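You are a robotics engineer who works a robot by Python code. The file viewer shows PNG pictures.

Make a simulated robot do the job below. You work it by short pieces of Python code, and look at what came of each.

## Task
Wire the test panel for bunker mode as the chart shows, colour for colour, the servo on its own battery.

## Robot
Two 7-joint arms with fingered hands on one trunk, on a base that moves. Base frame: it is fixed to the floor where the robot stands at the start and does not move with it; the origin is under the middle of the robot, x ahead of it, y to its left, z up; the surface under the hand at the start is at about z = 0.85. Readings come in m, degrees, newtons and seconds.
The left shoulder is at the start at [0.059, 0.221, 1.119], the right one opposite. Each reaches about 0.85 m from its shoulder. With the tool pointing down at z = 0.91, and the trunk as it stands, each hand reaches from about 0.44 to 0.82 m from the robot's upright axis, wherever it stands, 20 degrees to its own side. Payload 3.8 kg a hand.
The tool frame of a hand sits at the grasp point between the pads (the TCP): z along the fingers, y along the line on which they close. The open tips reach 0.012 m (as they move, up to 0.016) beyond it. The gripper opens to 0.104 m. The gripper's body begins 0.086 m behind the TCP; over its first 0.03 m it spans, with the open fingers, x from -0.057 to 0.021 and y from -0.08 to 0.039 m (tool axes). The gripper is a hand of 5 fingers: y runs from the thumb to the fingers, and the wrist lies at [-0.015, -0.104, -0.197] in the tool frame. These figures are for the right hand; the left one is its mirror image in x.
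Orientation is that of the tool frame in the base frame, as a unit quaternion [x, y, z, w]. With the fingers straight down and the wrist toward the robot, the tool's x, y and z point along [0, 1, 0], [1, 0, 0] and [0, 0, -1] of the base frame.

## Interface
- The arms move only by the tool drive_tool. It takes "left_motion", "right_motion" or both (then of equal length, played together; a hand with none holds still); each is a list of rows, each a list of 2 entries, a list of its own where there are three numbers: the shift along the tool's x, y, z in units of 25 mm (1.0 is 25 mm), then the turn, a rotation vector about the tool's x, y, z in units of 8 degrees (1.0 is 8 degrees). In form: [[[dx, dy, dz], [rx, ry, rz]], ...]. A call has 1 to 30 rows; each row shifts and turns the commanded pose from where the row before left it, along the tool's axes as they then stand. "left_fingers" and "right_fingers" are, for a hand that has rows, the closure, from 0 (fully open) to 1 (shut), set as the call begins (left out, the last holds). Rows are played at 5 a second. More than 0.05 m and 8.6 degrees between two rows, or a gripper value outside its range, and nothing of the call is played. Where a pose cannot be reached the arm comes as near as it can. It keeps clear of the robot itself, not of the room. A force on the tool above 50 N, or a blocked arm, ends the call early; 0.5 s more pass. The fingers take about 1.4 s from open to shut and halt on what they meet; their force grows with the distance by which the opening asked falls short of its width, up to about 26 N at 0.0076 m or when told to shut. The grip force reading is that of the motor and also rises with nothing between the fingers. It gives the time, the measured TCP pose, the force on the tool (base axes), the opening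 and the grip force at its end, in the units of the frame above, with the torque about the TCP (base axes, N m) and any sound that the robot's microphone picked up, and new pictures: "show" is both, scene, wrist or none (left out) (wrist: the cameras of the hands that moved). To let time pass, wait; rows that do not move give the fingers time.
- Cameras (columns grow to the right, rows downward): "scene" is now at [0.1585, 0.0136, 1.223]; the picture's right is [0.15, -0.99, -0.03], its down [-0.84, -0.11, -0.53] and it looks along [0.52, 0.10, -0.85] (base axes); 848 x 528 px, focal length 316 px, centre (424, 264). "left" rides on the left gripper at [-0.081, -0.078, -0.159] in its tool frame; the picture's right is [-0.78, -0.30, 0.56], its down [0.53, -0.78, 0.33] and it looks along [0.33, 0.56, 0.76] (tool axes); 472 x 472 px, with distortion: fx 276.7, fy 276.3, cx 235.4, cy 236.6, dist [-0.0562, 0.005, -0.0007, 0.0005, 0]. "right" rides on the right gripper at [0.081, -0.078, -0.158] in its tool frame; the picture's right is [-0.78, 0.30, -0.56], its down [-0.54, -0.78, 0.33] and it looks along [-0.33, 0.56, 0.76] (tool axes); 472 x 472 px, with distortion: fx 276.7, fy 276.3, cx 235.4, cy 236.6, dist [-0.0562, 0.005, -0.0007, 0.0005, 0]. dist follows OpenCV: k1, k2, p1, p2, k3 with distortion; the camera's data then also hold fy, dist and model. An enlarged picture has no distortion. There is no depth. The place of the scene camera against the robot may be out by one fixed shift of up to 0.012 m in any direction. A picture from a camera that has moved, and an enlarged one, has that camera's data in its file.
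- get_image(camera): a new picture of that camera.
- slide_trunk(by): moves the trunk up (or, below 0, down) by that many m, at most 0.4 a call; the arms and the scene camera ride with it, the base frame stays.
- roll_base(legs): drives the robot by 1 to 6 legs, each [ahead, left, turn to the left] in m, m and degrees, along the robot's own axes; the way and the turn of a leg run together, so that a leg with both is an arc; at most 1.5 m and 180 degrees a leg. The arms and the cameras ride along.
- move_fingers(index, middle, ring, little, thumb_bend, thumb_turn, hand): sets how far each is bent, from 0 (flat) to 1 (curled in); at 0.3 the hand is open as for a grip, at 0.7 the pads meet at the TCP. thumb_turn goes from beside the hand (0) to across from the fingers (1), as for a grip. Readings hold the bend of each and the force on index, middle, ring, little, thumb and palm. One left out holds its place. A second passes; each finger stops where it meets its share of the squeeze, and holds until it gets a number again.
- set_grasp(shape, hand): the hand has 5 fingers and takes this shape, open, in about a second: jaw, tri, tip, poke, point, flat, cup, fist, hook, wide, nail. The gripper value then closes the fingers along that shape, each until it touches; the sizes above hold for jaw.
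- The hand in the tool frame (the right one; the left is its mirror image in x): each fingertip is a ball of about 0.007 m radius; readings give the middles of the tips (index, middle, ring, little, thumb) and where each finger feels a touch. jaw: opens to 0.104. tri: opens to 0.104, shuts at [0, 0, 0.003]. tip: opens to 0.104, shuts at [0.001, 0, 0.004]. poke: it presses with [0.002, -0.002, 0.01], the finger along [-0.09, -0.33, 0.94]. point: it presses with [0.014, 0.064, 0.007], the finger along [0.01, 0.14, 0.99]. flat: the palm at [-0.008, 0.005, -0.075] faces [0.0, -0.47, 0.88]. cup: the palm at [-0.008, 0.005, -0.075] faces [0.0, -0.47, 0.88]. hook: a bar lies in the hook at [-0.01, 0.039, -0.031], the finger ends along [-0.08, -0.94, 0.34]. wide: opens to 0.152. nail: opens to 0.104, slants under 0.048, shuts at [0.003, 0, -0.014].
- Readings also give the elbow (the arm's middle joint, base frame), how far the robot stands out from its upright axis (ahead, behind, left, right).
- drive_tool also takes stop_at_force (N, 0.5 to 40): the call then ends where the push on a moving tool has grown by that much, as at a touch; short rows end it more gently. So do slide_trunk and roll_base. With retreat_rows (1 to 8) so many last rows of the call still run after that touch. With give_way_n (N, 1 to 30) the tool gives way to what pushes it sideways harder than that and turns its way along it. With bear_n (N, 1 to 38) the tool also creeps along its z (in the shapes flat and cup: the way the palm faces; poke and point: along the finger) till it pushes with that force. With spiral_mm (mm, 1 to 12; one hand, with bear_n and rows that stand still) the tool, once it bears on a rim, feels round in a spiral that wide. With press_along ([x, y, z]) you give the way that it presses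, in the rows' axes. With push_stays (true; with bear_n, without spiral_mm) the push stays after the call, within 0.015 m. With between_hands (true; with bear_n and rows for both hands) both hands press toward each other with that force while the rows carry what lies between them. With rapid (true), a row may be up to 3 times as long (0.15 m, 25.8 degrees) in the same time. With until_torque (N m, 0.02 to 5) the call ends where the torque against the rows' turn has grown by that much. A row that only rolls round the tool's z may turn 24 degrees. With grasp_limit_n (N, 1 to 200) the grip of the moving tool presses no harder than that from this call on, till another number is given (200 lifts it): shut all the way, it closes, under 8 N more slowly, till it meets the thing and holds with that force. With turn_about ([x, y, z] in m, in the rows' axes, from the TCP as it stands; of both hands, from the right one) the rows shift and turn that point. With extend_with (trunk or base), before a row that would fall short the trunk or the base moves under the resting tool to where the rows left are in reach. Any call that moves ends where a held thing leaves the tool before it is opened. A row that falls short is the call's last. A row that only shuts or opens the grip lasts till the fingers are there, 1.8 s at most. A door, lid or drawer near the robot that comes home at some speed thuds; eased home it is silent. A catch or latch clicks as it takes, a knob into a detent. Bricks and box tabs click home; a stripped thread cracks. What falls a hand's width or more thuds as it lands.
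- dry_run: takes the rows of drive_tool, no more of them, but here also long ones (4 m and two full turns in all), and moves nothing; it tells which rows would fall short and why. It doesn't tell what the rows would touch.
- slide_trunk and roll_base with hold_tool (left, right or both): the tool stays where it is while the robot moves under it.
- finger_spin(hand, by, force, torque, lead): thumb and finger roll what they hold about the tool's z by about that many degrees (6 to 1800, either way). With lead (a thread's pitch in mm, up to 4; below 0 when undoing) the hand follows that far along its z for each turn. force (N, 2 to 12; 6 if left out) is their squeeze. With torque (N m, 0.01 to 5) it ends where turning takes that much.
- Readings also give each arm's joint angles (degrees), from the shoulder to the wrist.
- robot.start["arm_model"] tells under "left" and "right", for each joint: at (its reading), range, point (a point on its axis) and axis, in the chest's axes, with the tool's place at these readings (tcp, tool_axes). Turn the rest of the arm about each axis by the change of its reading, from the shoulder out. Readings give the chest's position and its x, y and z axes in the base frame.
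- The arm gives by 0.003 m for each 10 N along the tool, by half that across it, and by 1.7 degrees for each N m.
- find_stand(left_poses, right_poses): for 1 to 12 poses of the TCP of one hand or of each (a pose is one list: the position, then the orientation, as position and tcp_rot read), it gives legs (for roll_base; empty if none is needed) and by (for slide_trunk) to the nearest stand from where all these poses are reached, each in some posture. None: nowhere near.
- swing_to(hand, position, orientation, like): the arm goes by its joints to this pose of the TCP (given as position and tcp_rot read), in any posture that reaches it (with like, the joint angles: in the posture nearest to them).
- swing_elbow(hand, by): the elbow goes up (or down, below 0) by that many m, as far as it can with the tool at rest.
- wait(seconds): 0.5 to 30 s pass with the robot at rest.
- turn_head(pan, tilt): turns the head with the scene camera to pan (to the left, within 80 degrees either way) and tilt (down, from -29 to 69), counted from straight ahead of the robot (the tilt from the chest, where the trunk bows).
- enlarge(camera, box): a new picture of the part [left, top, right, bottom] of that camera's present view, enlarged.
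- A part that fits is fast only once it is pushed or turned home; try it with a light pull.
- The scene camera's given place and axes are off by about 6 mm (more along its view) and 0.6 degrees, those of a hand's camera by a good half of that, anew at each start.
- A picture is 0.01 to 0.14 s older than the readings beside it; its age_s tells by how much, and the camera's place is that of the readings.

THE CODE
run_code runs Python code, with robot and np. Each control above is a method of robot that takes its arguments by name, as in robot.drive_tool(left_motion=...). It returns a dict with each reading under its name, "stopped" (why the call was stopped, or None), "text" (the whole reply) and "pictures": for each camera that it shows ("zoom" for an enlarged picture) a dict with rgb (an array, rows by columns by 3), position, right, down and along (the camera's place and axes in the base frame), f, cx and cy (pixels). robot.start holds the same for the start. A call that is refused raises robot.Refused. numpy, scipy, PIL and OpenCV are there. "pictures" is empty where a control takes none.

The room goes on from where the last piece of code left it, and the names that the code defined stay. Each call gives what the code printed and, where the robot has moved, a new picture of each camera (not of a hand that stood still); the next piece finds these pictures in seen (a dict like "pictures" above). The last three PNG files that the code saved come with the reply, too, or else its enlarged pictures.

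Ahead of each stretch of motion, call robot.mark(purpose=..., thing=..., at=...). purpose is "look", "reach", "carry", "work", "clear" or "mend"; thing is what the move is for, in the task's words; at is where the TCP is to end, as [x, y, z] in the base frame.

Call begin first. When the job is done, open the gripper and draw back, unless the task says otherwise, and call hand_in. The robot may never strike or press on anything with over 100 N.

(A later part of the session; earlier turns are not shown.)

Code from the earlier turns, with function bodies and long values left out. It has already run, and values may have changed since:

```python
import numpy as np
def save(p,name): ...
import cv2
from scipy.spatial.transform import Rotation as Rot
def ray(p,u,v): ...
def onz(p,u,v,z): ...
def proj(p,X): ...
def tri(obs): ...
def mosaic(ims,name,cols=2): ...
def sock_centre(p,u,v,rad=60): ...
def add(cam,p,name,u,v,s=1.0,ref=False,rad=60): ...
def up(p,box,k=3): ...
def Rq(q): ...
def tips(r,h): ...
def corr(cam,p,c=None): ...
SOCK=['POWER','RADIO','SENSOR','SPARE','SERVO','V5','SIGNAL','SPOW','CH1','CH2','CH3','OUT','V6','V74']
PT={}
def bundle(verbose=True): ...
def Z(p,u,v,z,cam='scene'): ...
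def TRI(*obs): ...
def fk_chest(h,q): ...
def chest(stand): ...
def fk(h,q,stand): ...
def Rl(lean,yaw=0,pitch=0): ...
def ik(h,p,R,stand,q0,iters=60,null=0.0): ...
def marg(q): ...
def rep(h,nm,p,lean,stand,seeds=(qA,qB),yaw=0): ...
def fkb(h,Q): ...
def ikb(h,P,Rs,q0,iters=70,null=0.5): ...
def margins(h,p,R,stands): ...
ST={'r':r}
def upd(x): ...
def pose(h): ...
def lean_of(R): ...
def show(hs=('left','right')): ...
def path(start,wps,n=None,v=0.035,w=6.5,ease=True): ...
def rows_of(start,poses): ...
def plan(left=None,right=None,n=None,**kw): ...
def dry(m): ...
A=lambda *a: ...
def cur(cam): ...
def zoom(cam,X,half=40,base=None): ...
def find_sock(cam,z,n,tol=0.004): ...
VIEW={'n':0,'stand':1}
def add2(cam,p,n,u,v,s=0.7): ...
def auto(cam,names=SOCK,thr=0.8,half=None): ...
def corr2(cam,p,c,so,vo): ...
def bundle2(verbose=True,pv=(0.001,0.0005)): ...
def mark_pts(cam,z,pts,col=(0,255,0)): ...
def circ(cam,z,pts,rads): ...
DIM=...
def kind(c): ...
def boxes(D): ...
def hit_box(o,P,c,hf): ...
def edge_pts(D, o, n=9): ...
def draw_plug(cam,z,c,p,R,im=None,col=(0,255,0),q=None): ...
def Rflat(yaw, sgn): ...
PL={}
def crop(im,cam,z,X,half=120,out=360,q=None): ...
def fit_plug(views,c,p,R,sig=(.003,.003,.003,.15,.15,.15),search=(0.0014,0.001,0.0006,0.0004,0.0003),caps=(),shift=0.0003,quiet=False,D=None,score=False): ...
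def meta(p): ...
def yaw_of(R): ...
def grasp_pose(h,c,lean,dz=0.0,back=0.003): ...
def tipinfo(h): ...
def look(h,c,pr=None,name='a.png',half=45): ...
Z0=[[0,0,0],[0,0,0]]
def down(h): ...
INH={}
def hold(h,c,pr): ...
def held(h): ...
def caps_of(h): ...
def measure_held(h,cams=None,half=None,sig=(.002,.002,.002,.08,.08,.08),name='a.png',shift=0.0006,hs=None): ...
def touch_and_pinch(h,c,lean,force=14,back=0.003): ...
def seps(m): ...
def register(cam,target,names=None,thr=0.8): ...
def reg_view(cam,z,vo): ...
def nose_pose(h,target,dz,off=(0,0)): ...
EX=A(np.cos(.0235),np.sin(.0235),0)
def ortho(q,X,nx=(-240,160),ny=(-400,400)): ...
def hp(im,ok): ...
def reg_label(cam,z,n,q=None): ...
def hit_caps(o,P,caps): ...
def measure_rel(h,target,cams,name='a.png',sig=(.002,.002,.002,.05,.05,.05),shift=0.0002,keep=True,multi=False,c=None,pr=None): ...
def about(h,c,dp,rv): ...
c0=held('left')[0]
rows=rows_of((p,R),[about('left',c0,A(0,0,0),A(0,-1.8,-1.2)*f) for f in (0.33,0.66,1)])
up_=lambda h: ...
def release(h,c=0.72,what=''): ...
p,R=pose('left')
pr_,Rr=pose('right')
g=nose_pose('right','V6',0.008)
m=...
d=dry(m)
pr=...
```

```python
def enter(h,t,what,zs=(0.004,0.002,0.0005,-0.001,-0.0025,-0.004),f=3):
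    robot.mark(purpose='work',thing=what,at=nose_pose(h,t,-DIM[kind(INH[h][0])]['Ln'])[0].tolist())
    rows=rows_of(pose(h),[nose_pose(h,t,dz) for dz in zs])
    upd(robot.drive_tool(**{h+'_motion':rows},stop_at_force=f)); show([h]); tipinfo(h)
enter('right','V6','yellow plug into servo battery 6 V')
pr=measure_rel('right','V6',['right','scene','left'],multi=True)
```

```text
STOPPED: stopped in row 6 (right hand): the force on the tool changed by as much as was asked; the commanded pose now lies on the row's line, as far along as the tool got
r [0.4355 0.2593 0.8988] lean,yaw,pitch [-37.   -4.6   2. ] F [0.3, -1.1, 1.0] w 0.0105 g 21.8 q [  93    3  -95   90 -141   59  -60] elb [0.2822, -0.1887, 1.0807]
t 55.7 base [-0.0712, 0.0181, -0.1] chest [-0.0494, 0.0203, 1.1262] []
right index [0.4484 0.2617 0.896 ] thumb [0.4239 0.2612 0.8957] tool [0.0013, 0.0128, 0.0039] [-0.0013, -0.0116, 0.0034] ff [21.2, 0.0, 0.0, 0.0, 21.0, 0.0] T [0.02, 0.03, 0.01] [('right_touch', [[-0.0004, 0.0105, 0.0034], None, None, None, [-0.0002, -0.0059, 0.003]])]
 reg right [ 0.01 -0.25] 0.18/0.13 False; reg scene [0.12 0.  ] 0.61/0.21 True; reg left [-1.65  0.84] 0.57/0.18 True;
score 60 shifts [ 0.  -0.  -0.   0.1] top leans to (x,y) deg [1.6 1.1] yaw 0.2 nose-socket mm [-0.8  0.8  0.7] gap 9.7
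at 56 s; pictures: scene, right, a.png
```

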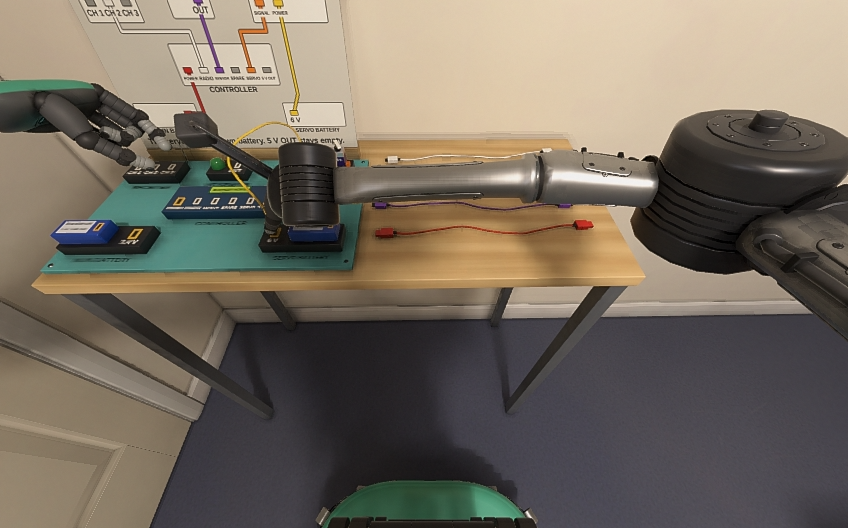

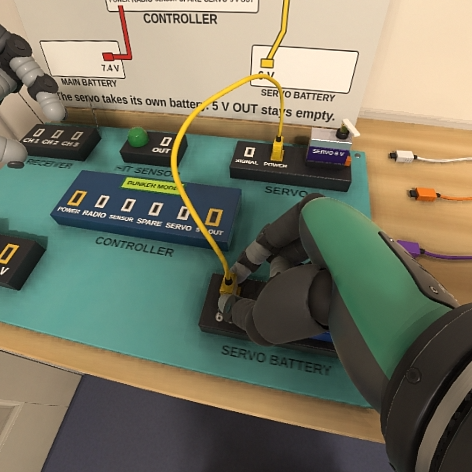

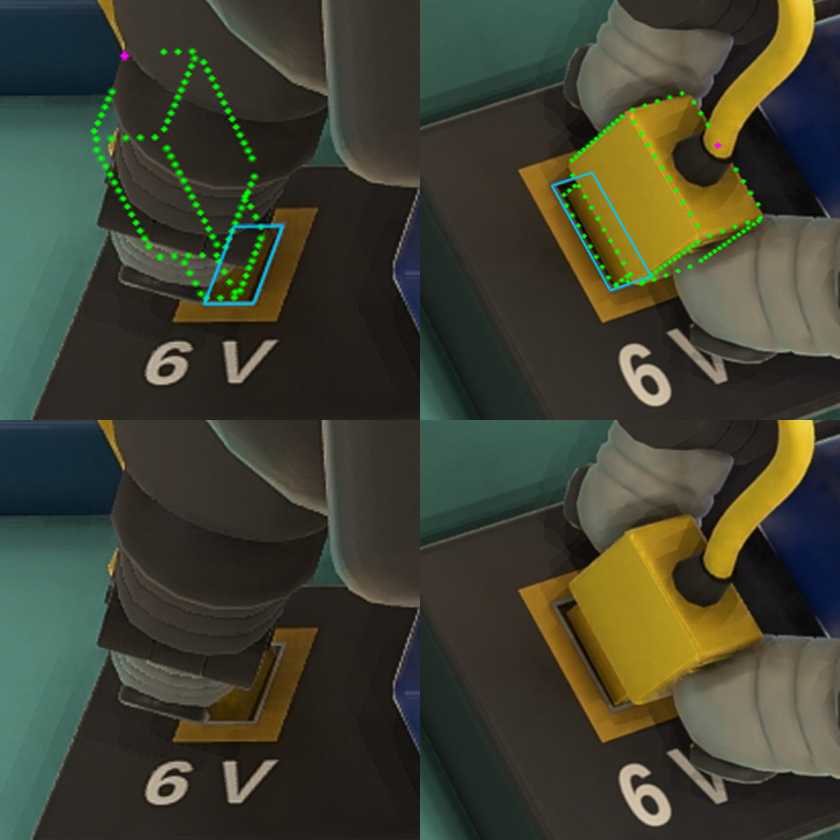

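```python
def press(h,f=17,n=9):
    p,R=pose(h); upd(robot.drive_tool(**{h+'_motion':[Z0]*n},bear_n=f,press_along=down(h))); show([h]); tipinfo(h); print('moved',pose(h)[0]-p,'heard',ST['r'].get('heard'))
press('right')
Rv=np.stack([A(0,0,-1),EX,np.cross(A(0,0,-1),EX)],1)
pr=measure_rel('right','V6',['right','scene','left'],multi=True,pr=(PT['V6']+A(0,0,0.0105),Rv))
```

```text
r [0.437  0.2584 0.8936] lean,yaw,pitch [-37.1  -4.5   1.3] F [0.9, -2.5, 16.7] w 0.0109 g 21.9 q [  93    3  -95   90 -142   58  -60] elb [0.2812, -0.1881, 1.08]
t 57.7 base [-0.0711, 0.0181, -0.1] chest [-0.0493, 0.0179, 1.1263] []
right index [0.4512 0.2604 0.8907] thumb [0.4265 0.2616 0.8932] tool [0.0009, 0.0141, 0.0039] [0.0015, -0.0107, 0.0019] ff [23.5, 0.1, 0.0, 4.1, 23.6, 0.0] T [-0.21, -0.08, 0.07] [('right_touch', [[0.0009, 0.0096, 0.0039], None, None, [-0.0486, 0.0117, -0.0394], [0.0004, -0.007, 0.0028]])]
moved [ 0.0015 -0.0009 -0.0052] heard None
 reg right [-1.38  0.34] 0.19/0.12 True; reg scene [0.12 0.  ] 0.55/0.16 True; reg left [-0.67  1.86] 0.48/0.17 True;
score 69 shifts [-0.  -0.1  0.1  0.1 -0.1 -0. ] top leans to (x,y) deg [ 4.2 -0.2] yaw -1.9 nose-socket mm [-0.1 -0.4 -4.1] gap 4.9
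at 58 s; pictures: scene, right, a.png
```

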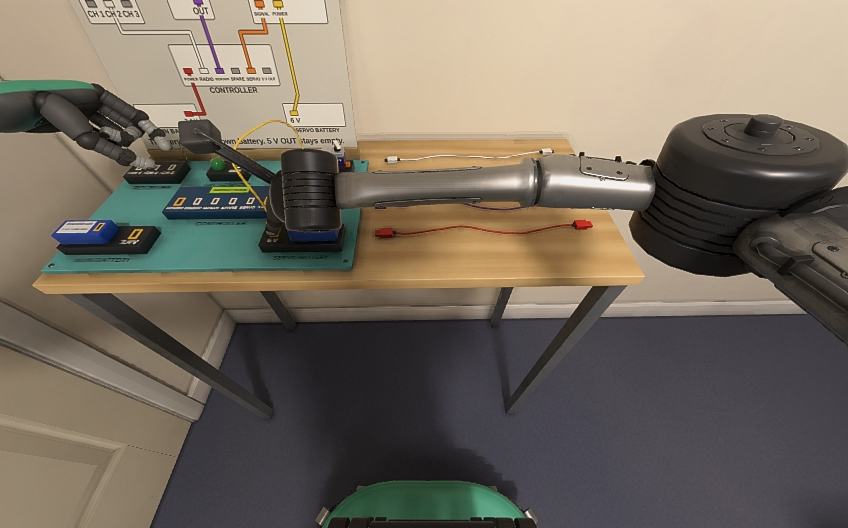

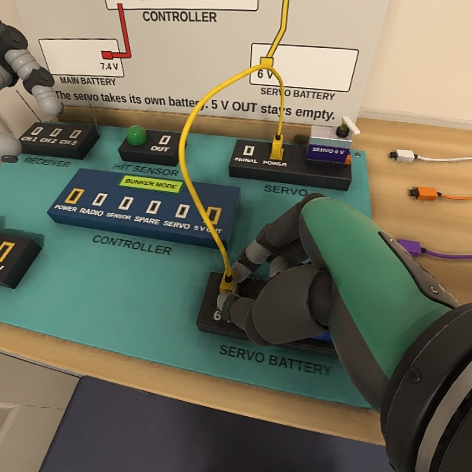

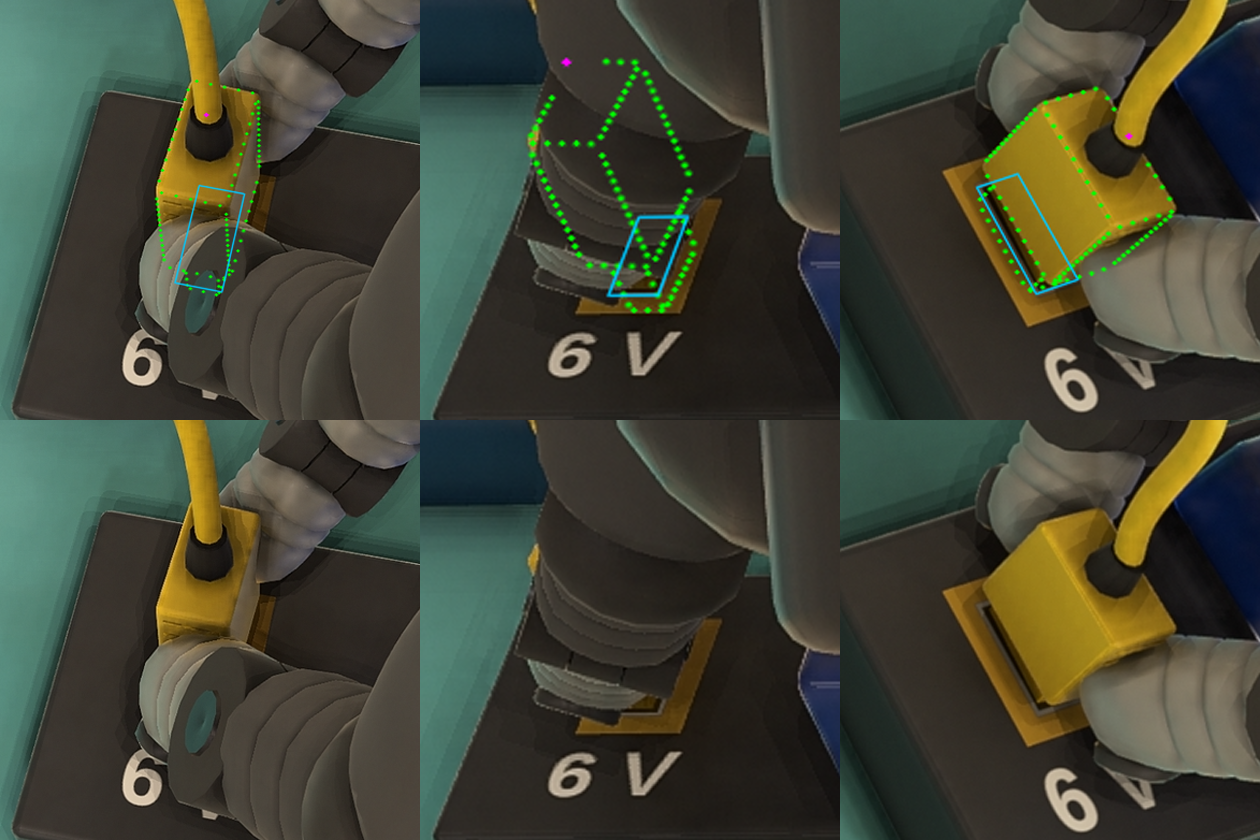

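```python
print(robot.get_image(camera='right').keys()); print(ST['r']['right_bend'])
t=tips(ST['r'],'right'); c0=(t[0]+t[4])/2; p,R=pose('right')
robot.mark(purpose='mend',thing='yellow plug into servo battery 6 V',at=p.tolist())
rows=rows_of((p,R),[about('right',c0,A(0,0,0),A(-11,-1.5,2)*f) for f in (0,0,0.15,0.4,0.65,0.85,1,1)])
upd(robot.drive_tool(right_motion=rows,right_fingers=1.0,grasp_limit_n=6,bear_n=2,press_along=down('right'))); show(['right']); tipinfo('right')
pr=measure_rel('right','V6',['right','scene','left'],multi=True,pr=pr)
```

```text
dict_keys(['stopped', 'text', 'taken', 'pictures'])
[0.64, 1.0, 1.0, 1.0, 0.67, 1.0]
r [0.4365 0.2608 0.896 ] lean,yaw,pitch [-26.1  -2.4  -0.4] F [1.0, 0.2, 3.4] w 0.0116 g 6.3 q [  97   -2  -96   85 -134   65  -69] elb [0.2813, -0.1582, 1.1022]
t 59.5 base [-0.0712, 0.0181, -0.1] chest [-0.0483, 0.0201, 1.1265] []
right index [0.4491 0.2631 0.8922] thumb [0.4236 0.2638 0.8929] tool [0.0008, 0.0125, 0.0047] [0.0009, -0.013, 0.0038] ff [6.7, 0.0, 0.0, 0.1, 6.0, 0.0] T [0.05, -0.04, 0.03] [('right_touch', [[-0.0004, 0.0096, 0.0039], None, None, None, [-0.0004, -0.0069, 0.0033]])]
 reg right [-0.51  0.24] 0.30/0.18 True; reg scene [ 0.25 -0.12] 0.54/0.20 True; reg left [0.24 0.51] 0.42/0.18 True;
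score 79 shifts [ 0.   0.1 -0.1 -0.  -0.  -0.1] top leans to (x,y) deg [-1.3 -0.7] yaw 0.4 nose-socket mm [-0.5  1.3 -3.4] gap 5.6
at 60 s; pictures: scene, right, a.png
```

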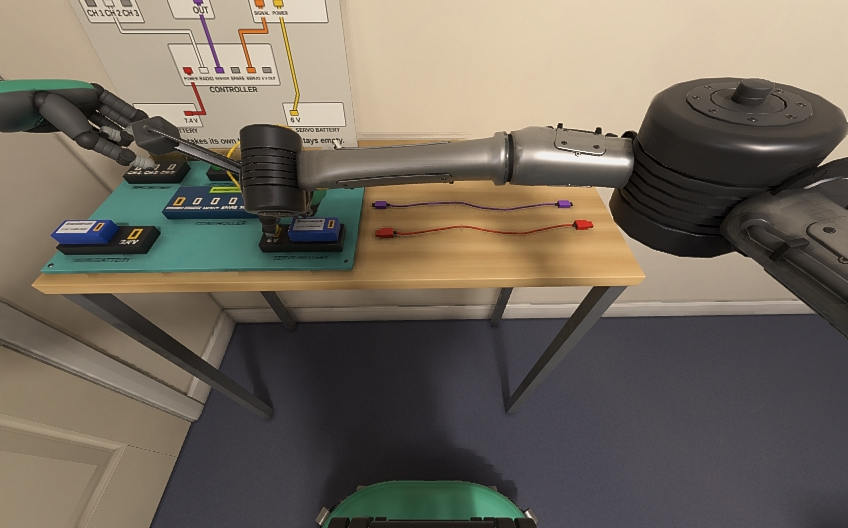

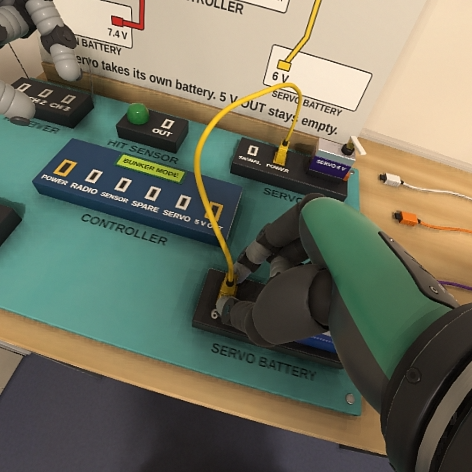

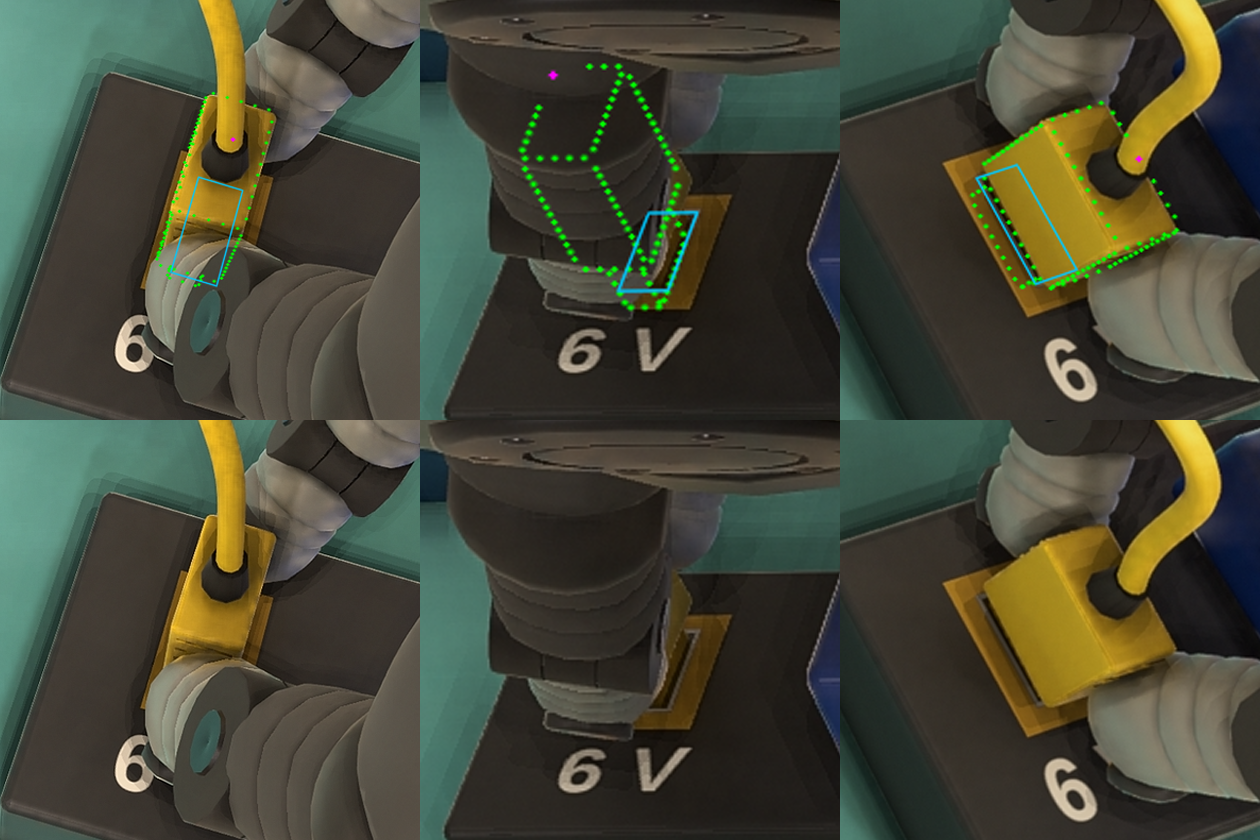

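```python
robot.mark(purpose='work',thing='yellow plug into servo battery 6 V',at=(pose('right')[0]-A(0,0,0.005)).tolist())
def press(h,f=17,n=9,grip=None):
    p,R=pose(h); kw={} if grip is None else {h+'_fingers':1.0,'grasp_limit_n':grip}
    upd(robot.drive_tool(**{h+'_motion':[Z0]*n},bear_n=f,press_along=down(h),**kw)); show([h]); tipinfo(h); print('moved',pose(h)[0]-p,'heard',ST['r'].get('heard'))
press('right',17,9,22)
pr=measure_rel('right','V6',['right','left'],multi=True,pr=(PT['V6']+A(0,0,0.0105),Rv))
```

```text
r [0.4358 0.2591 0.889 ] lean,yaw,pitch [-26.3  -2.5  -0.5] F [-0.1, -2.1, 16.2] w 0.0115 g 21.9 q [  96   -2  -97   84 -135   64  -69] elb [0.2809, -0.1607, 1.1009]
t 61.5 base [-0.0712, 0.0181, -0.1] chest [-0.0487, 0.0192, 1.1263] ['heard: snap']
right index [0.4488 0.261  0.8874] thumb [0.4249 0.2617 0.8865] tool [0.0014, 0.0129, 0.0026] [0.0008, -0.011, 0.0031] ff [24.0, 0.0, 0.0, 0.1, 30.7, 0.1] T [0.0, 0.05, 0.04] [('right_touch', [[0.0012, 0.0095, 0.003], None, None, None, [0.0, -0.0083, 0.0054]])]
moved [-0.0007 -0.0017 -0.007 ] heard snap
 reg right [0.85 1.15] 0.26/0.15 True; reg left [0.22 1.13] 0.31/0.11 True;
score 69 shifts [ 0.  0. -0. -0.] top leans to (x,y) deg [ 0.8 -3.3] yaw -1.9 nose-socket mm [-0.5  1.7 -9. ] gap 0.0
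at 62 s; pictures: scene, right, a.png
```

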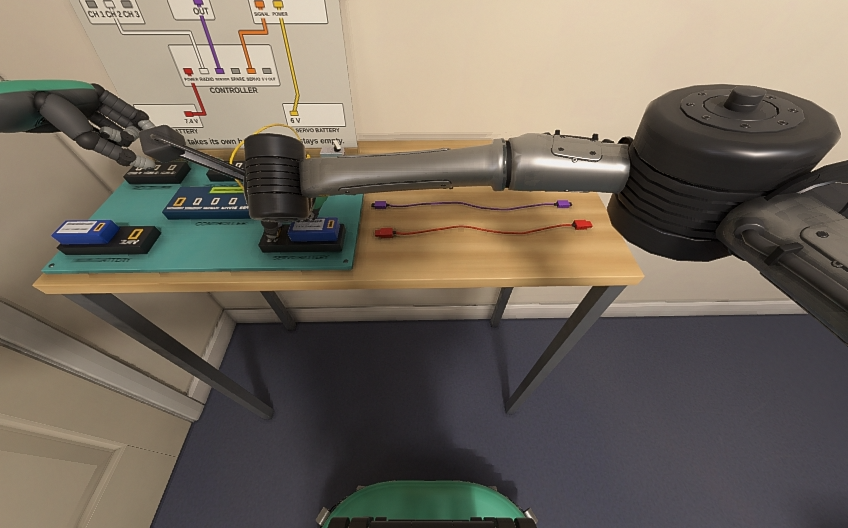

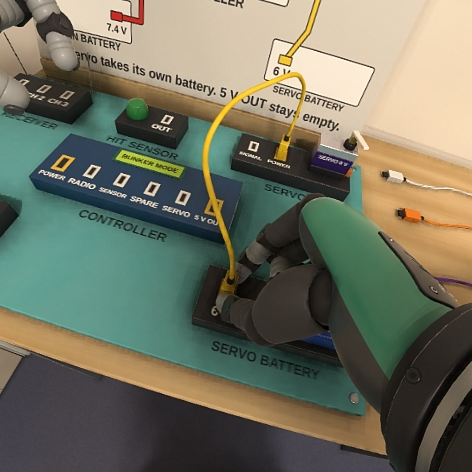

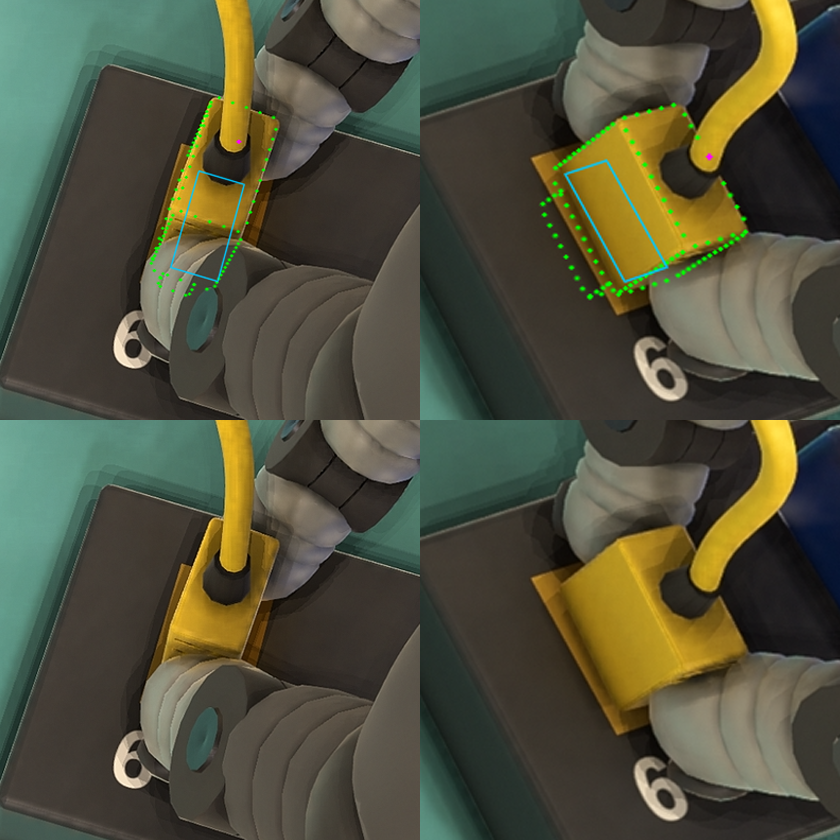

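```python
def tug(h,f=2.5,n=3):
    p,R=pose(h); upd(robot.drive_tool(**{h+'_motion':[Z0]*n},bear_n=f,press_along=up_(h))); r=ST['r']; print('tug F',r[h+'_ft_force'],'moved',pose(h)[0]-p,'heard',r.get('heard')); return r[h+'_ft_force'][2]
f=tug('right')
if f<-1.5: release('right',0.72,'yellow plug in 6 V')
def cable3d(mask_fn,cams,lo,hi,step=0.003,dil=1):
    G=np.stack(np.meshgrid(*[np.arange(a,b,step) for a,b in zip(lo,hi)],indexing='ij'),-1).reshape(-1,3); ok=np.ones(len(G),bool)
    for cam in cams:
        p=cur(cam); m=cv2.dilate(mask_fn(cv2.cvtColor(p['rgb'],cv2.COLOR_RGB2HSV)).astype(np.uint8),np.ones((dil,dil))); uv=np.round(proj(corr(cam,p),G)).astype(int); H,W=m.shape
        ins=(uv[:,0]>=0)&(uv[:,0]<W)&(uv[:,1]>=0)&(uv[:,1]<H); v=np.zeros(len(G),bool); v[ins]=m[uv[ins,1],uv[ins,0]]>0; ok&=v
    return G[ok]
yel=lambda h:(h[...,0]>19)&(h[...,0]<30)&(h[...,1]>170)&(h[...,2]>90)
C=cable3d(yel,['left','right'],(0.40,0.15,0.905),(0.66,0.40,1.06),0.002,2)
for x in np.arange(0.42,0.66,0.02):
    s=C[(C[:,0]>=x)&(C[:,0]<x+.02)]
    if len(s): print('%.2f'%x,len(s),np.median(s,0),s.min(0),s.max(0))
```

```text
tug F [0.7, -0.1, -8.6] moved [-0.0005  0.0026  0.0045] heard None
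r [0.435  0.2617 0.8925] lean,yaw,pitch [-26.1  -2.5  -0.3] F [-0.2, 0.5, -0.4] w 0.0287 g 0.1 q [  97   -3  -96   84 -134   64  -69] elb [0.2802, -0.1606, 1.0997]
t 66.0 base [-0.0712, 0.0181, -0.1] chest [-0.0477, 0.0205, 1.1276] []
0.42 55 [0.438 0.27  0.917] [0.43  0.266 0.905] [0.438 0.288 0.957]
0.44 236 [0.446 0.29  0.953] [0.44  0.266 0.905] [0.458 0.306 0.973]
0.46 46 [0.467 0.308 0.973] [0.46  0.288 0.941] [0.478 0.31  0.977]
0.48 36 [0.49  0.308 0.979] [0.48  0.304 0.975] [0.498 0.31  0.983]
0.50 42 [0.512 0.3   0.981] [0.5   0.294 0.977] [0.518 0.306 0.985]
0.52 58 [0.528 0.288 0.983] [0.52  0.28  0.979] [0.538 0.296 0.987]
0.54 411 [0.552 0.26  0.939] [0.54  0.252 0.917] [0.558 0.308 0.995]
0.56 245 [0.568 0.272 0.965] [0.56  0.252 0.923] [0.578 0.306 0.993]
0.58 149 [0.584 0.262 0.967] [0.58  0.254 0.905] [0.598 0.28  0.973]
0.60 135 [0.61  0.254 0.925] [0.6   0.25  0.905] [0.618 0.26  0.955]
at 66 s; pictures: scene, right
```

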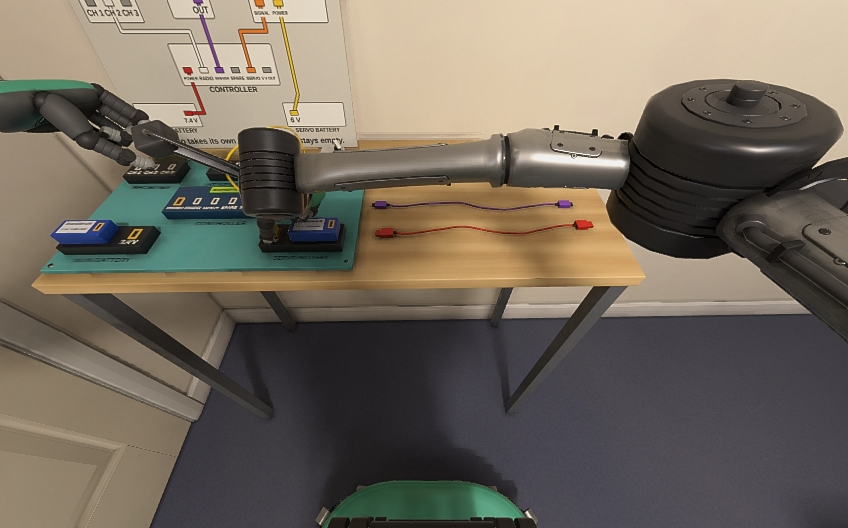

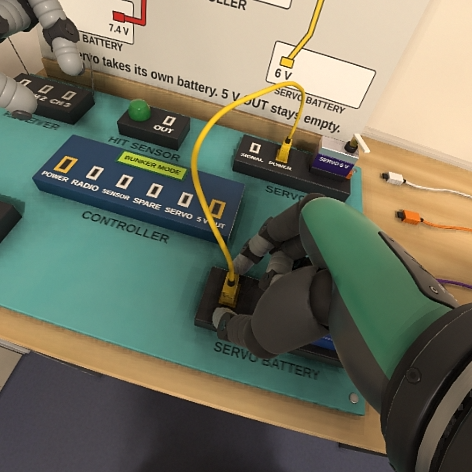

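```python
PIN=dict(right=A(0.0005,0.0005,0.0038),left=A(-0.0003,-0.0008,0.0036))
def goto_base(x,y,hd=0.0):
    bx,by,bh=ST['r']['robot x, y, heading']; d=Rot.from_euler('z',-bh,degrees=True).apply([x-bx,y-by,0])
    upd(robot.roll_base(legs=[[float(d[0]),float(d[1]),float(hd-bh) if abs(hd-bh)>1 else 0.0]])); VIEW['stand']+=1; show()
sh=A(0.061,0.032,0)
pl_,Rl_=pose('left'); pr_,Rr=pose('right')
gR=grasp_pose('right','OR',50,0.055,0.005)
robot.mark(purpose='reach',thing='orange cable, right plug',at=gR[0].tolist())
m=plan(right=[(pr_-Rr[:,2]*0.04+A(0,-0.01,0),Rr),(A(0.47,0.08,0.985),Rl(-8,0)),(gR[0]-sh,gR[1])],
       left=[(A(0.485,0.39,1.02),Rl(30,1)),(A(0.49,0.30,1.045),Rl(12,1)),(A(0.56,0.17,1.03)-sh,Rl(-15,3))],n=19); d=dry(m)
if 'every row' in d['text']:
    upd(robot.drive_tool(**m)); show()
    goto_base(-0.01,0.05)
```

```text
19 rows: every row is in reach
left fingertips at the last pose, as now bent (base frame): [[0.522, 0.14, 1.026], [0.495, 0.134, 1.078], [0.492, 0.147, 1.09], [0.49, 0.157, 1.099], [0.476, 0.137, 1.027]]
right fingertips at the last pose, as now bent (base frame): [[0.604, -0.273, 0.917], [0.574, -0.242, 0.956], [0.573, -0.246, 0.974], [0.571, -0.249, 0.987], [0.56, -0.277, 0.918]]
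l [0.4992 0.1381 1.0295] lean,yaw,pitch [-15.1   3.1   0.2] F [-0.7, 0.7, 0.0] w 0.0325 g 0.0 q [109  34 -84 100  60 -97  59] elb [0.2442, 0.3799, 1.165]
r [ 0.5818 -0.2734  0.922 ] lean,yaw,pitch [50.2  6.3 -0.2] F [0.4, -0.3, 0.2] w 0.0287 g 0.1 q [ 113   38 -118   91 -141   78 -137] elb [0.2361, -0.3562, 1.1647]
t 70.4 base [-0.0712, 0.0181, -0.1] chest [-0.0479, 0.0203, 1.128] []
l [0.5583 0.1699 1.0294] lean,yaw,pitch [-15.    3.1  -0. ] F [-0.7, -0.2, 0.8] w 0.0325 g 0.1 q [109  34 -84 100  60 -97  59] elb [0.3025, 0.4159, 1.1649]
r [ 0.643  -0.2402  0.9195] lean,yaw,pitch [50.1  6.5 -0.4] F [0.2, -0.3, -0.6] w 0.0287 g 0.1 q [ 113   38 -118   91 -141   78 -137] elb [0.2955, -0.3292, 1.1616]
t 72.2 base [-0.0092, 0.0463, 0.4] chest [0.0109, 0.0508, 1.1265] []
at 72 s; pictures: scene, right, left
```

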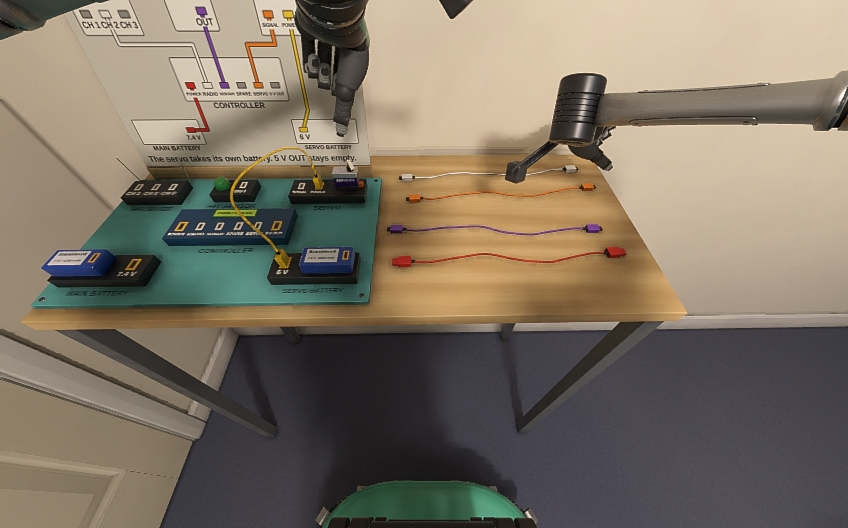

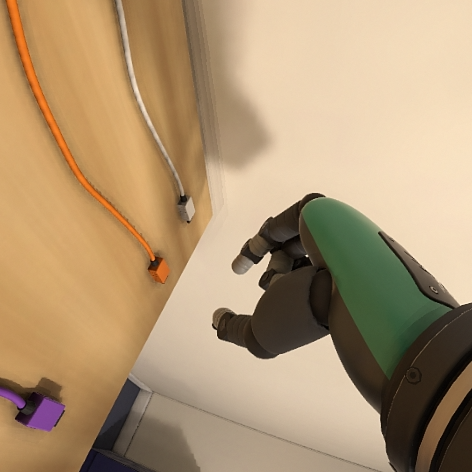

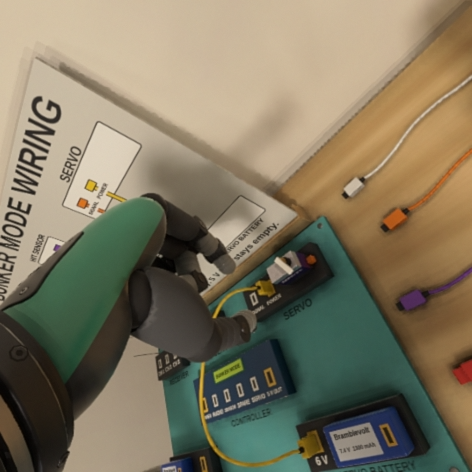

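```python
auto('scene',[n for n in SOCK if n not in('SPOW','V6')]); auto('left',[n for n in SOCK if n not in('SPOW','V6')]); bundle2()
def relocate(c,cams,name='a.png',sig=(.003,.003,.001,.01,.01,.1),shift=0.0008,multi=False):
    vs=[(cam,zoom(cam,PL[c][0],44 if cam=='scene' else 40)) for cam in cams]; best=None
    offs=[A(0,0,0)]+([A(dx,dy,0) for dx in(-.002,0,.002) for dy in(-.003,0,.003) if dx or dy] if multi else [])
    for o in offs:
        f=fit_plug(vs,c,PL[c][0]+o,PL[c][1],sig=sig,shift=shift,search=(.0025,.0016,.001,.0006,.0003),quiet=True,score=True)
        if best is None or f[2]>best[2]: best=f; sh=ST['shifts']
    p,R,s=best; print(c,'score %.0f'%s,'moved',np.round((p-PL[c][0])*1000,1),p,'yaw %.1f'%yaw_of(R),'shifts',np.round(sh*1000,1)); PL[c]=(p,Rflat(yaw_of(R),np.sign(R[1,0]))); ims=[]
    for k,(cam,z) in enumerate(vs):
        q=corr(cam,z); sc=q['f']/((p-q['position'])@q['along']); q['cx']+=sh[2*k]*sc; q['cy']+=sh[2*k+1]*sc
        ims.append(crop(draw_plug(cam,z,c,p,R,q=q),cam,z,p,sc*0.024,360,q))
    if name: mosaic(ims,name,len(ims))
relocate('OR',['right','scene'],multi=True); relocate('OL',['left','scene'],'b.png',multi=True)
```

```text
scene {'POWER': (0.91, [-0.0, 0.4]), 'RADIO': (0.94, [-0.0, 0.3]), 'SENSOR': (0.94, [-0.1, 0.3]), 'SPARE': (0.92, [-0.1, 0.2]), 'V5': (0.89, [-0.0, 0.1]), 'SIGNAL': (0.94, [0.3, 0.1]), 'CH1': (0.93, [0.3, 0.6]), 'CH2': (0.94, [0.3, 0.6]), 'CH3': (0.94, [0.3, 0.6]), 'OUT': (0.94, [0.2, 0.3]), 'V74': (0.9, [-0.1, 0.5])}
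left {'RADIO': (0.95, [-0.6, 1.7]), 'SENSOR': (0.95, [-0.7, 1.7]), 'SPARE': (0.95, [-0.7, 1.5]), 'SERVO': (0.95, [-0.7, 1.4]), 'V5': (0.92, [-0.7, 1.4]), 'SIGNAL': (0.95, [-0.6, 1.2]), 'CH1': (0.95, [-0.3, 2.2]), 'CH2': (0.95, [-0.3, 2.0]), 'V74': (0.91, [-0.8, 2.1])}
scene [ 0.35  0.11 -0.24] [-4.1  6.4 -8.4  5.1  8.1 -2.1]
left [-0.05 -0.2   0.01] [ 2.8 -3.9 -5.7  0.  -0.   0. ]
right [-0.02 -0.55 -0.34] [-0.3 -3.2 -6.9  0.   0.  -0. ]
cost 31 of 483 stands {0: [-0.0, 0.0, -0.0], 1: [-0.28, -0.12, -0.0], 2: [0.66, -0.26, 0.01]} pitch 0.03008 z 0.8776348175265152
view offs max [0.07 0.05 0.02 0.32 1.04 0.59] []
OR score 128 moved [-0.6  0.5  1.3] [ 0.6444 -0.2451  0.8556] yaw 6.3 shifts [ 0.8  0.   0.2 -0.2]
OL score 145 moved [-1.   0.4  1.6] [0.6071 0.0821 0.8562] yaw 6.6 shifts [-0.9 -0.2  0.2 -0.1]
at 72 s; pictures: a.png, b.png
```

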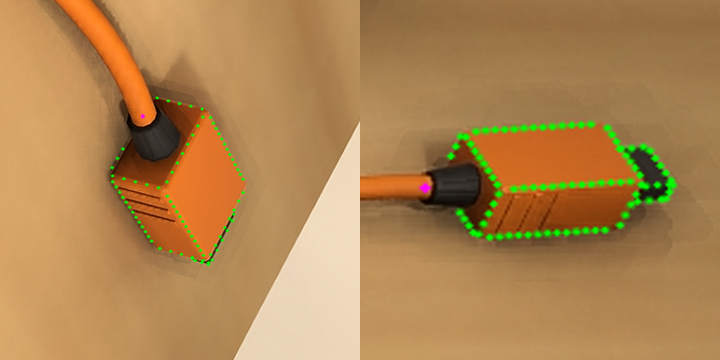

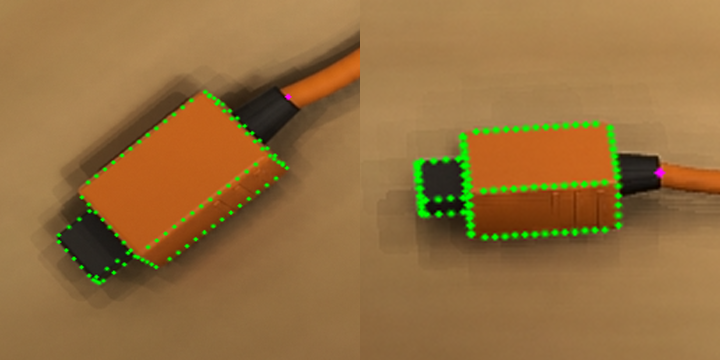

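```python
def approach(h,c,lean,back,dz=0.009,other=None,via=None,fingers=None,**kw):
    g=grasp_pose(h,c,lean,dz,back); W={h:(via or [])+[g]}
    if other: W['left' if h=='right' else 'right']=other
    m=plan(**W,**(kw or dict(v=0.02,w=5))); d=robot.dry_run(**m)
    if 'every row' not in d['text']: print(d['text']); return False
    if fingers is not None: m[h+'_fingers']=fingers
    upd(robot.drive_tool(**m)); show([h]); print('err',pose(h)[0]-g[0])
    z=zoom(h,PL[c][0],45); t=tips(ST['r'],h); z2=dict(z); z2['rgb']=draw_plug(h,z,c,*PL[c]); s=zoom('scene',PL[c][0],44); s2=dict(s); s2['rgb']=draw_plug('scene',s,c,*PL[c])
    mosaic([circ(h,z2,t[[0,4]],[.0068,.0075]),crop(circ('scene',s2,t[[0,4]],[.0068,.0075]),'scene',s,PL[c][0],170,472)],'a.png'); return True
approach('right','OR',55,0.0052)
```

```text
r [ 0.6419 -0.2374  0.8685] lean,yaw,pitch [55.1  6.3  0.1] F [-0.7, 0.0, 0.4] w 0.0287 g 0.0 q [ 107   33 -122   87 -146   79 -132] elb [0.309, -0.3074, 1.1408]
t 73.7 base [-0.0094, 0.0462, 0.4] chest [0.0114, 0.051, 1.1265] []
err [-0.0011 -0.0003 -0.0004]
at 74 s; pictures: scene, right, a.png
```

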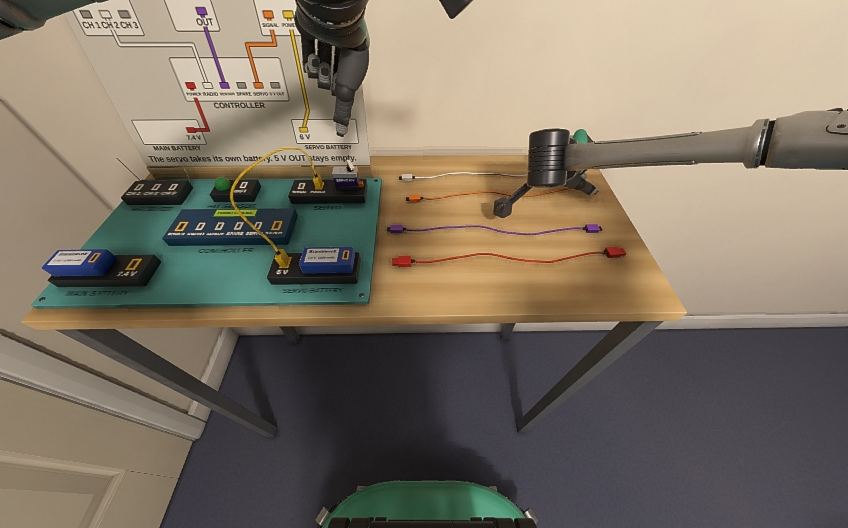

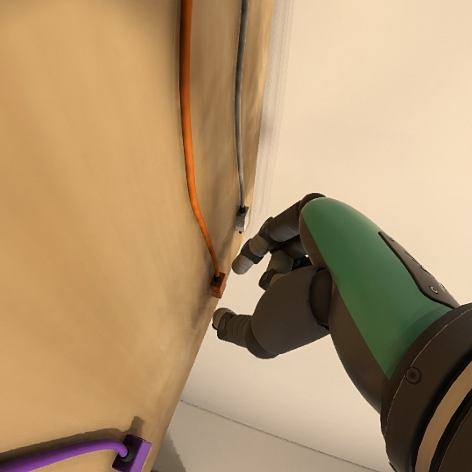

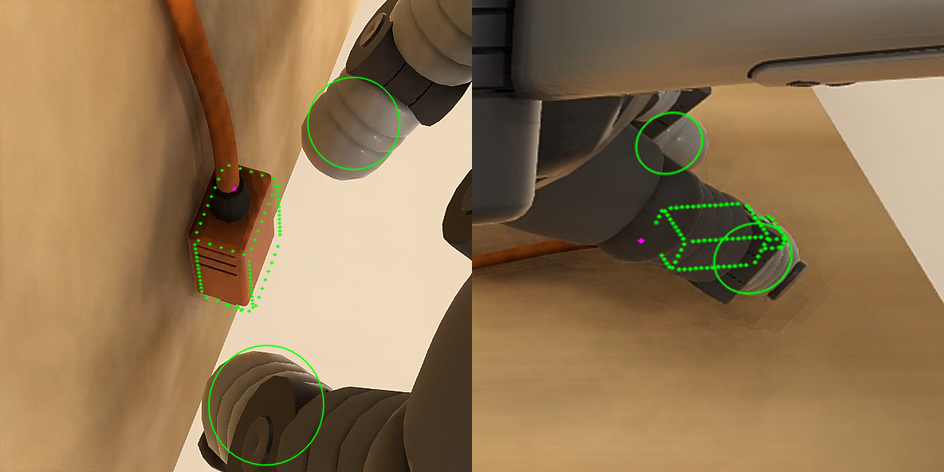

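```python
def touch_and_pinch(h,c,lean,force=16,back=0.004,nclose=5):
    p,R=pose(h); rows=rows_of((p,R),[grasp_pose(h,c,lean,dz,back) for dz in (0.005,0.002,0.0005,-0.001,-0.0025)])
    upd(robot.drive_tool(**{h+'_motion':rows},stop_at_force=2.5)); e=pose(h)[0]-grasp_pose(h,c,lean,0,back)[0]; print('err',e); tipinfo(h)
    if e[2]>0.003: print('too high, not closing'); return False
    upd(robot.drive_tool(**{h+'_motion':[Z0]*nclose,h+'_fingers':1.0},grasp_limit_n=force,bear_n=2.5,press_along=down(h))); show([h]); tipinfo(h)
    t=tips(ST['r'],h); mid=(t[0]+t[4])/2; p,R=PL[c]; p=p+R[:,1]*((mid-p)@R[:,1]); p[2]=mid[2]-0.003; hold(h,c,(p,R)); return True
if touch_and_pinch('right','OR',55,16,0.0052): z=look('right','OR',held('right'))
```

```text
STOPPED: stopped in row 5 (right hand): the force on the tool changed by as much as was asked; the commanded pose now lies on the row's line, as far along as the tool got
err [ 0.0018 -0.0007 -0.0004]
right index [ 0.6661 -0.239   0.8573] thumb [ 0.623  -0.2426  0.858 ] tool [-0.0002, 0.021, 0.0042] [-0.0001, -0.0222, 0.0028] ff [1.5, 0.0, 0.0, 0.0, 0.5, 0.0] T [-0.02, -0.01, 0.01] [('right_touch', [[0.0029, 0.0235, 0.0127], None, None, None, [0.0035, -0.0263, 0.0119]])]
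r [ 0.645  -0.2388  0.8628] lean,yaw,pitch [55.2  6.2 -0. ] F [1.2, -2.5, 7.5] w 0.0074 g 16.1 q [ 106   32 -122   85 -146   79 -132] elb [0.3123, -0.3, 1.1347]
t 77.2 base [-0.0093, 0.0462, 0.4] chest [0.0107, 0.0511, 1.1266] []
right index [ 0.656  -0.2404  0.8578] thumb [ 0.6343 -0.2423  0.863 ] tool [0.0025, 0.0108, 0.0052] [-0.0015, -0.011, 0.0018] ff [20.0, 0.0, 0.0, 0.0, 13.7, 0.1] T [-0.05, -0.07, -0.03] [('right_touch', [[0.0031, 0.0092, 0.0074], None, None, None, [0.0001, -0.0059, 0.0033]])]
at 77 s; pictures: scene, right, a.png
```

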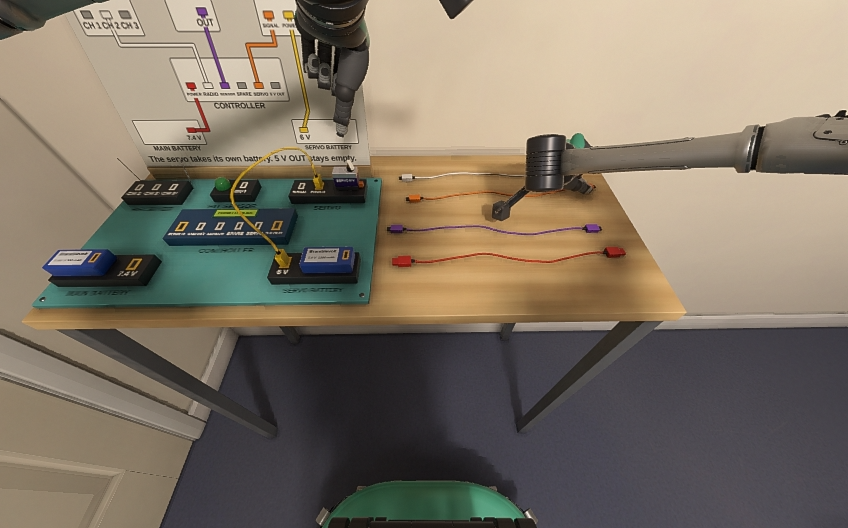

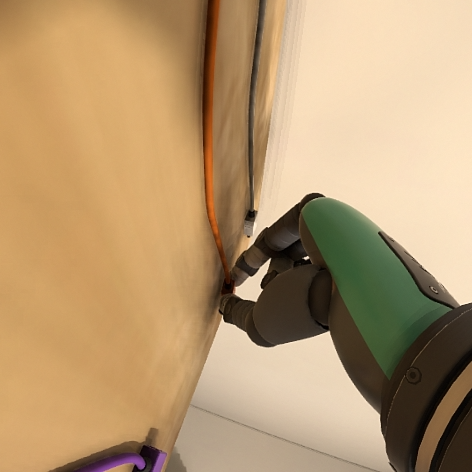

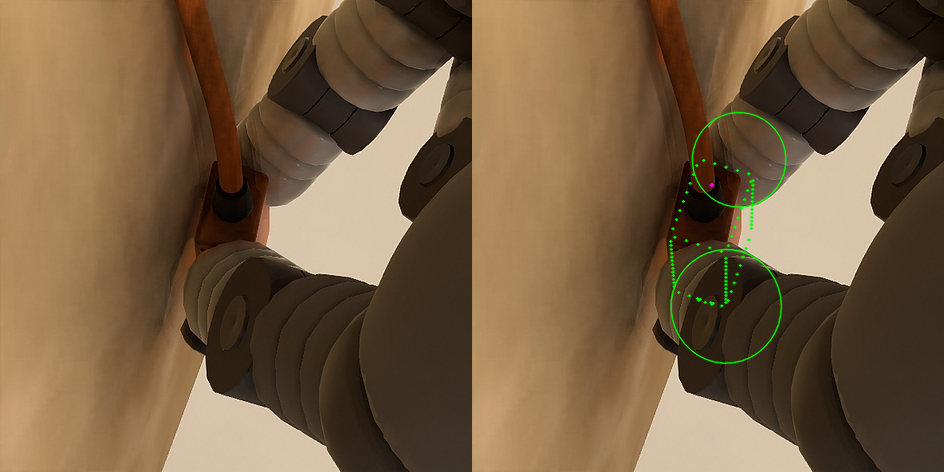

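```python
def lift_right(c,left_via,lean=-35,x=None):
    p,R=pose('right'); pl=PL[c[0]+'L'][0]; d=p-pl; d[2]=0; d/=np.linalg.norm(d); e=pl+d*0.257; e[2]=0.897
    robot.mark(purpose='carry',thing='cable, right plug',at=e.tolist())
    m=plan(right=[(p+A(0,0.005,0.018),Rl(49,lean_of(R)[1])),(e,Rl(lean,3))],left=left_via); dd=dry(m)
    if 'every row' in dd['text']:
        upd(robot.drive_tool(**m)); show(); tipinfo('right')
lift_right('OR',[(A(0.60,0.10,0.95),Rl(-30,6))])
vs=measure_held('right',sig=(.003,.003,.003,.15,.15,.15)); relocate('OL',['left','scene'],'b.png',multi=True)
```

```text
16 rows: every row is in reach
left fingertips at the last pose, as now bent (base frame): [[0.623, 0.105, 0.946], [0.598, 0.084, 0.995], [0.594, 0.094, 1.01], [0.592, 0.101, 1.022], [0.577, 0.099, 0.947]]
right fingertips at the last pose, as now bent (base frame): [[0.646, -0.169, 0.891], [0.635, -0.209, 0.931], [0.632, -0.228, 0.928], [0.633, -0.24, 0.927], [0.625, -0.172, 0.89]]
l [0.5999 0.0988 0.9482] lean,yaw,pitch [-30.    6.2  -0.1] F [0.0, 0.4, 0.5] w 0.0325 g 0.1 q [104   9 -94  75  50 -99  59] elb [0.3407, 0.2928, 1.1392]
r [ 0.6369 -0.1724  0.894 ] lean,yaw,pitch [-35.3   3.1  -0.1] F [-0.2, 0.6, 1.0] w 0.0078 g 6.8 q [  90   58  -89   81  -71   37 -161] elb [0.2296, -0.4035, 1.0903]
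t 81.2 base [-0.0094, 0.0463, 0.4] chest [0.0113, 0.051, 1.1265] []
right index [ 0.6462 -0.1692  0.8913] thumb [ 0.6232 -0.1716  0.8913] tool [0.0006, 0.0095, 0.0038] [-0.0003, -0.0136, 0.0031] ff [7.6, 0.0, 0.0, 0.1, 7.7, 0.0] T [0.02, 0.03, -0.02] [('right_touch', [[0.0008, 0.0056, 0.0037], None, None, None, [-0.001, -0.0064, 0.0036]])]
OR fit moved [-0.2  0.3 -1. ] [-2.1  0.5  3.1] shifts [-0.2 -0.7  0.4  0.7] cost 4/124 score 74
plug [ 0.6363 -0.1667  0.8869] axis [-0.0055 -0.0286 -0.9996] wide [ 0.994   0.1093 -0.0086] nose [ 0.6362 -0.1672  0.8707] in tool [ 0.0006 -0.0003  0.0091]
OL score 41 moved [-1.7 -2.3  0.1] [0.6054 0.0798 0.8563] yaw 5.2 shifts [ 0.8  0.6 -0.2 -0.9]
at 81 s; pictures: scene, right, left, a.png, b.png
```

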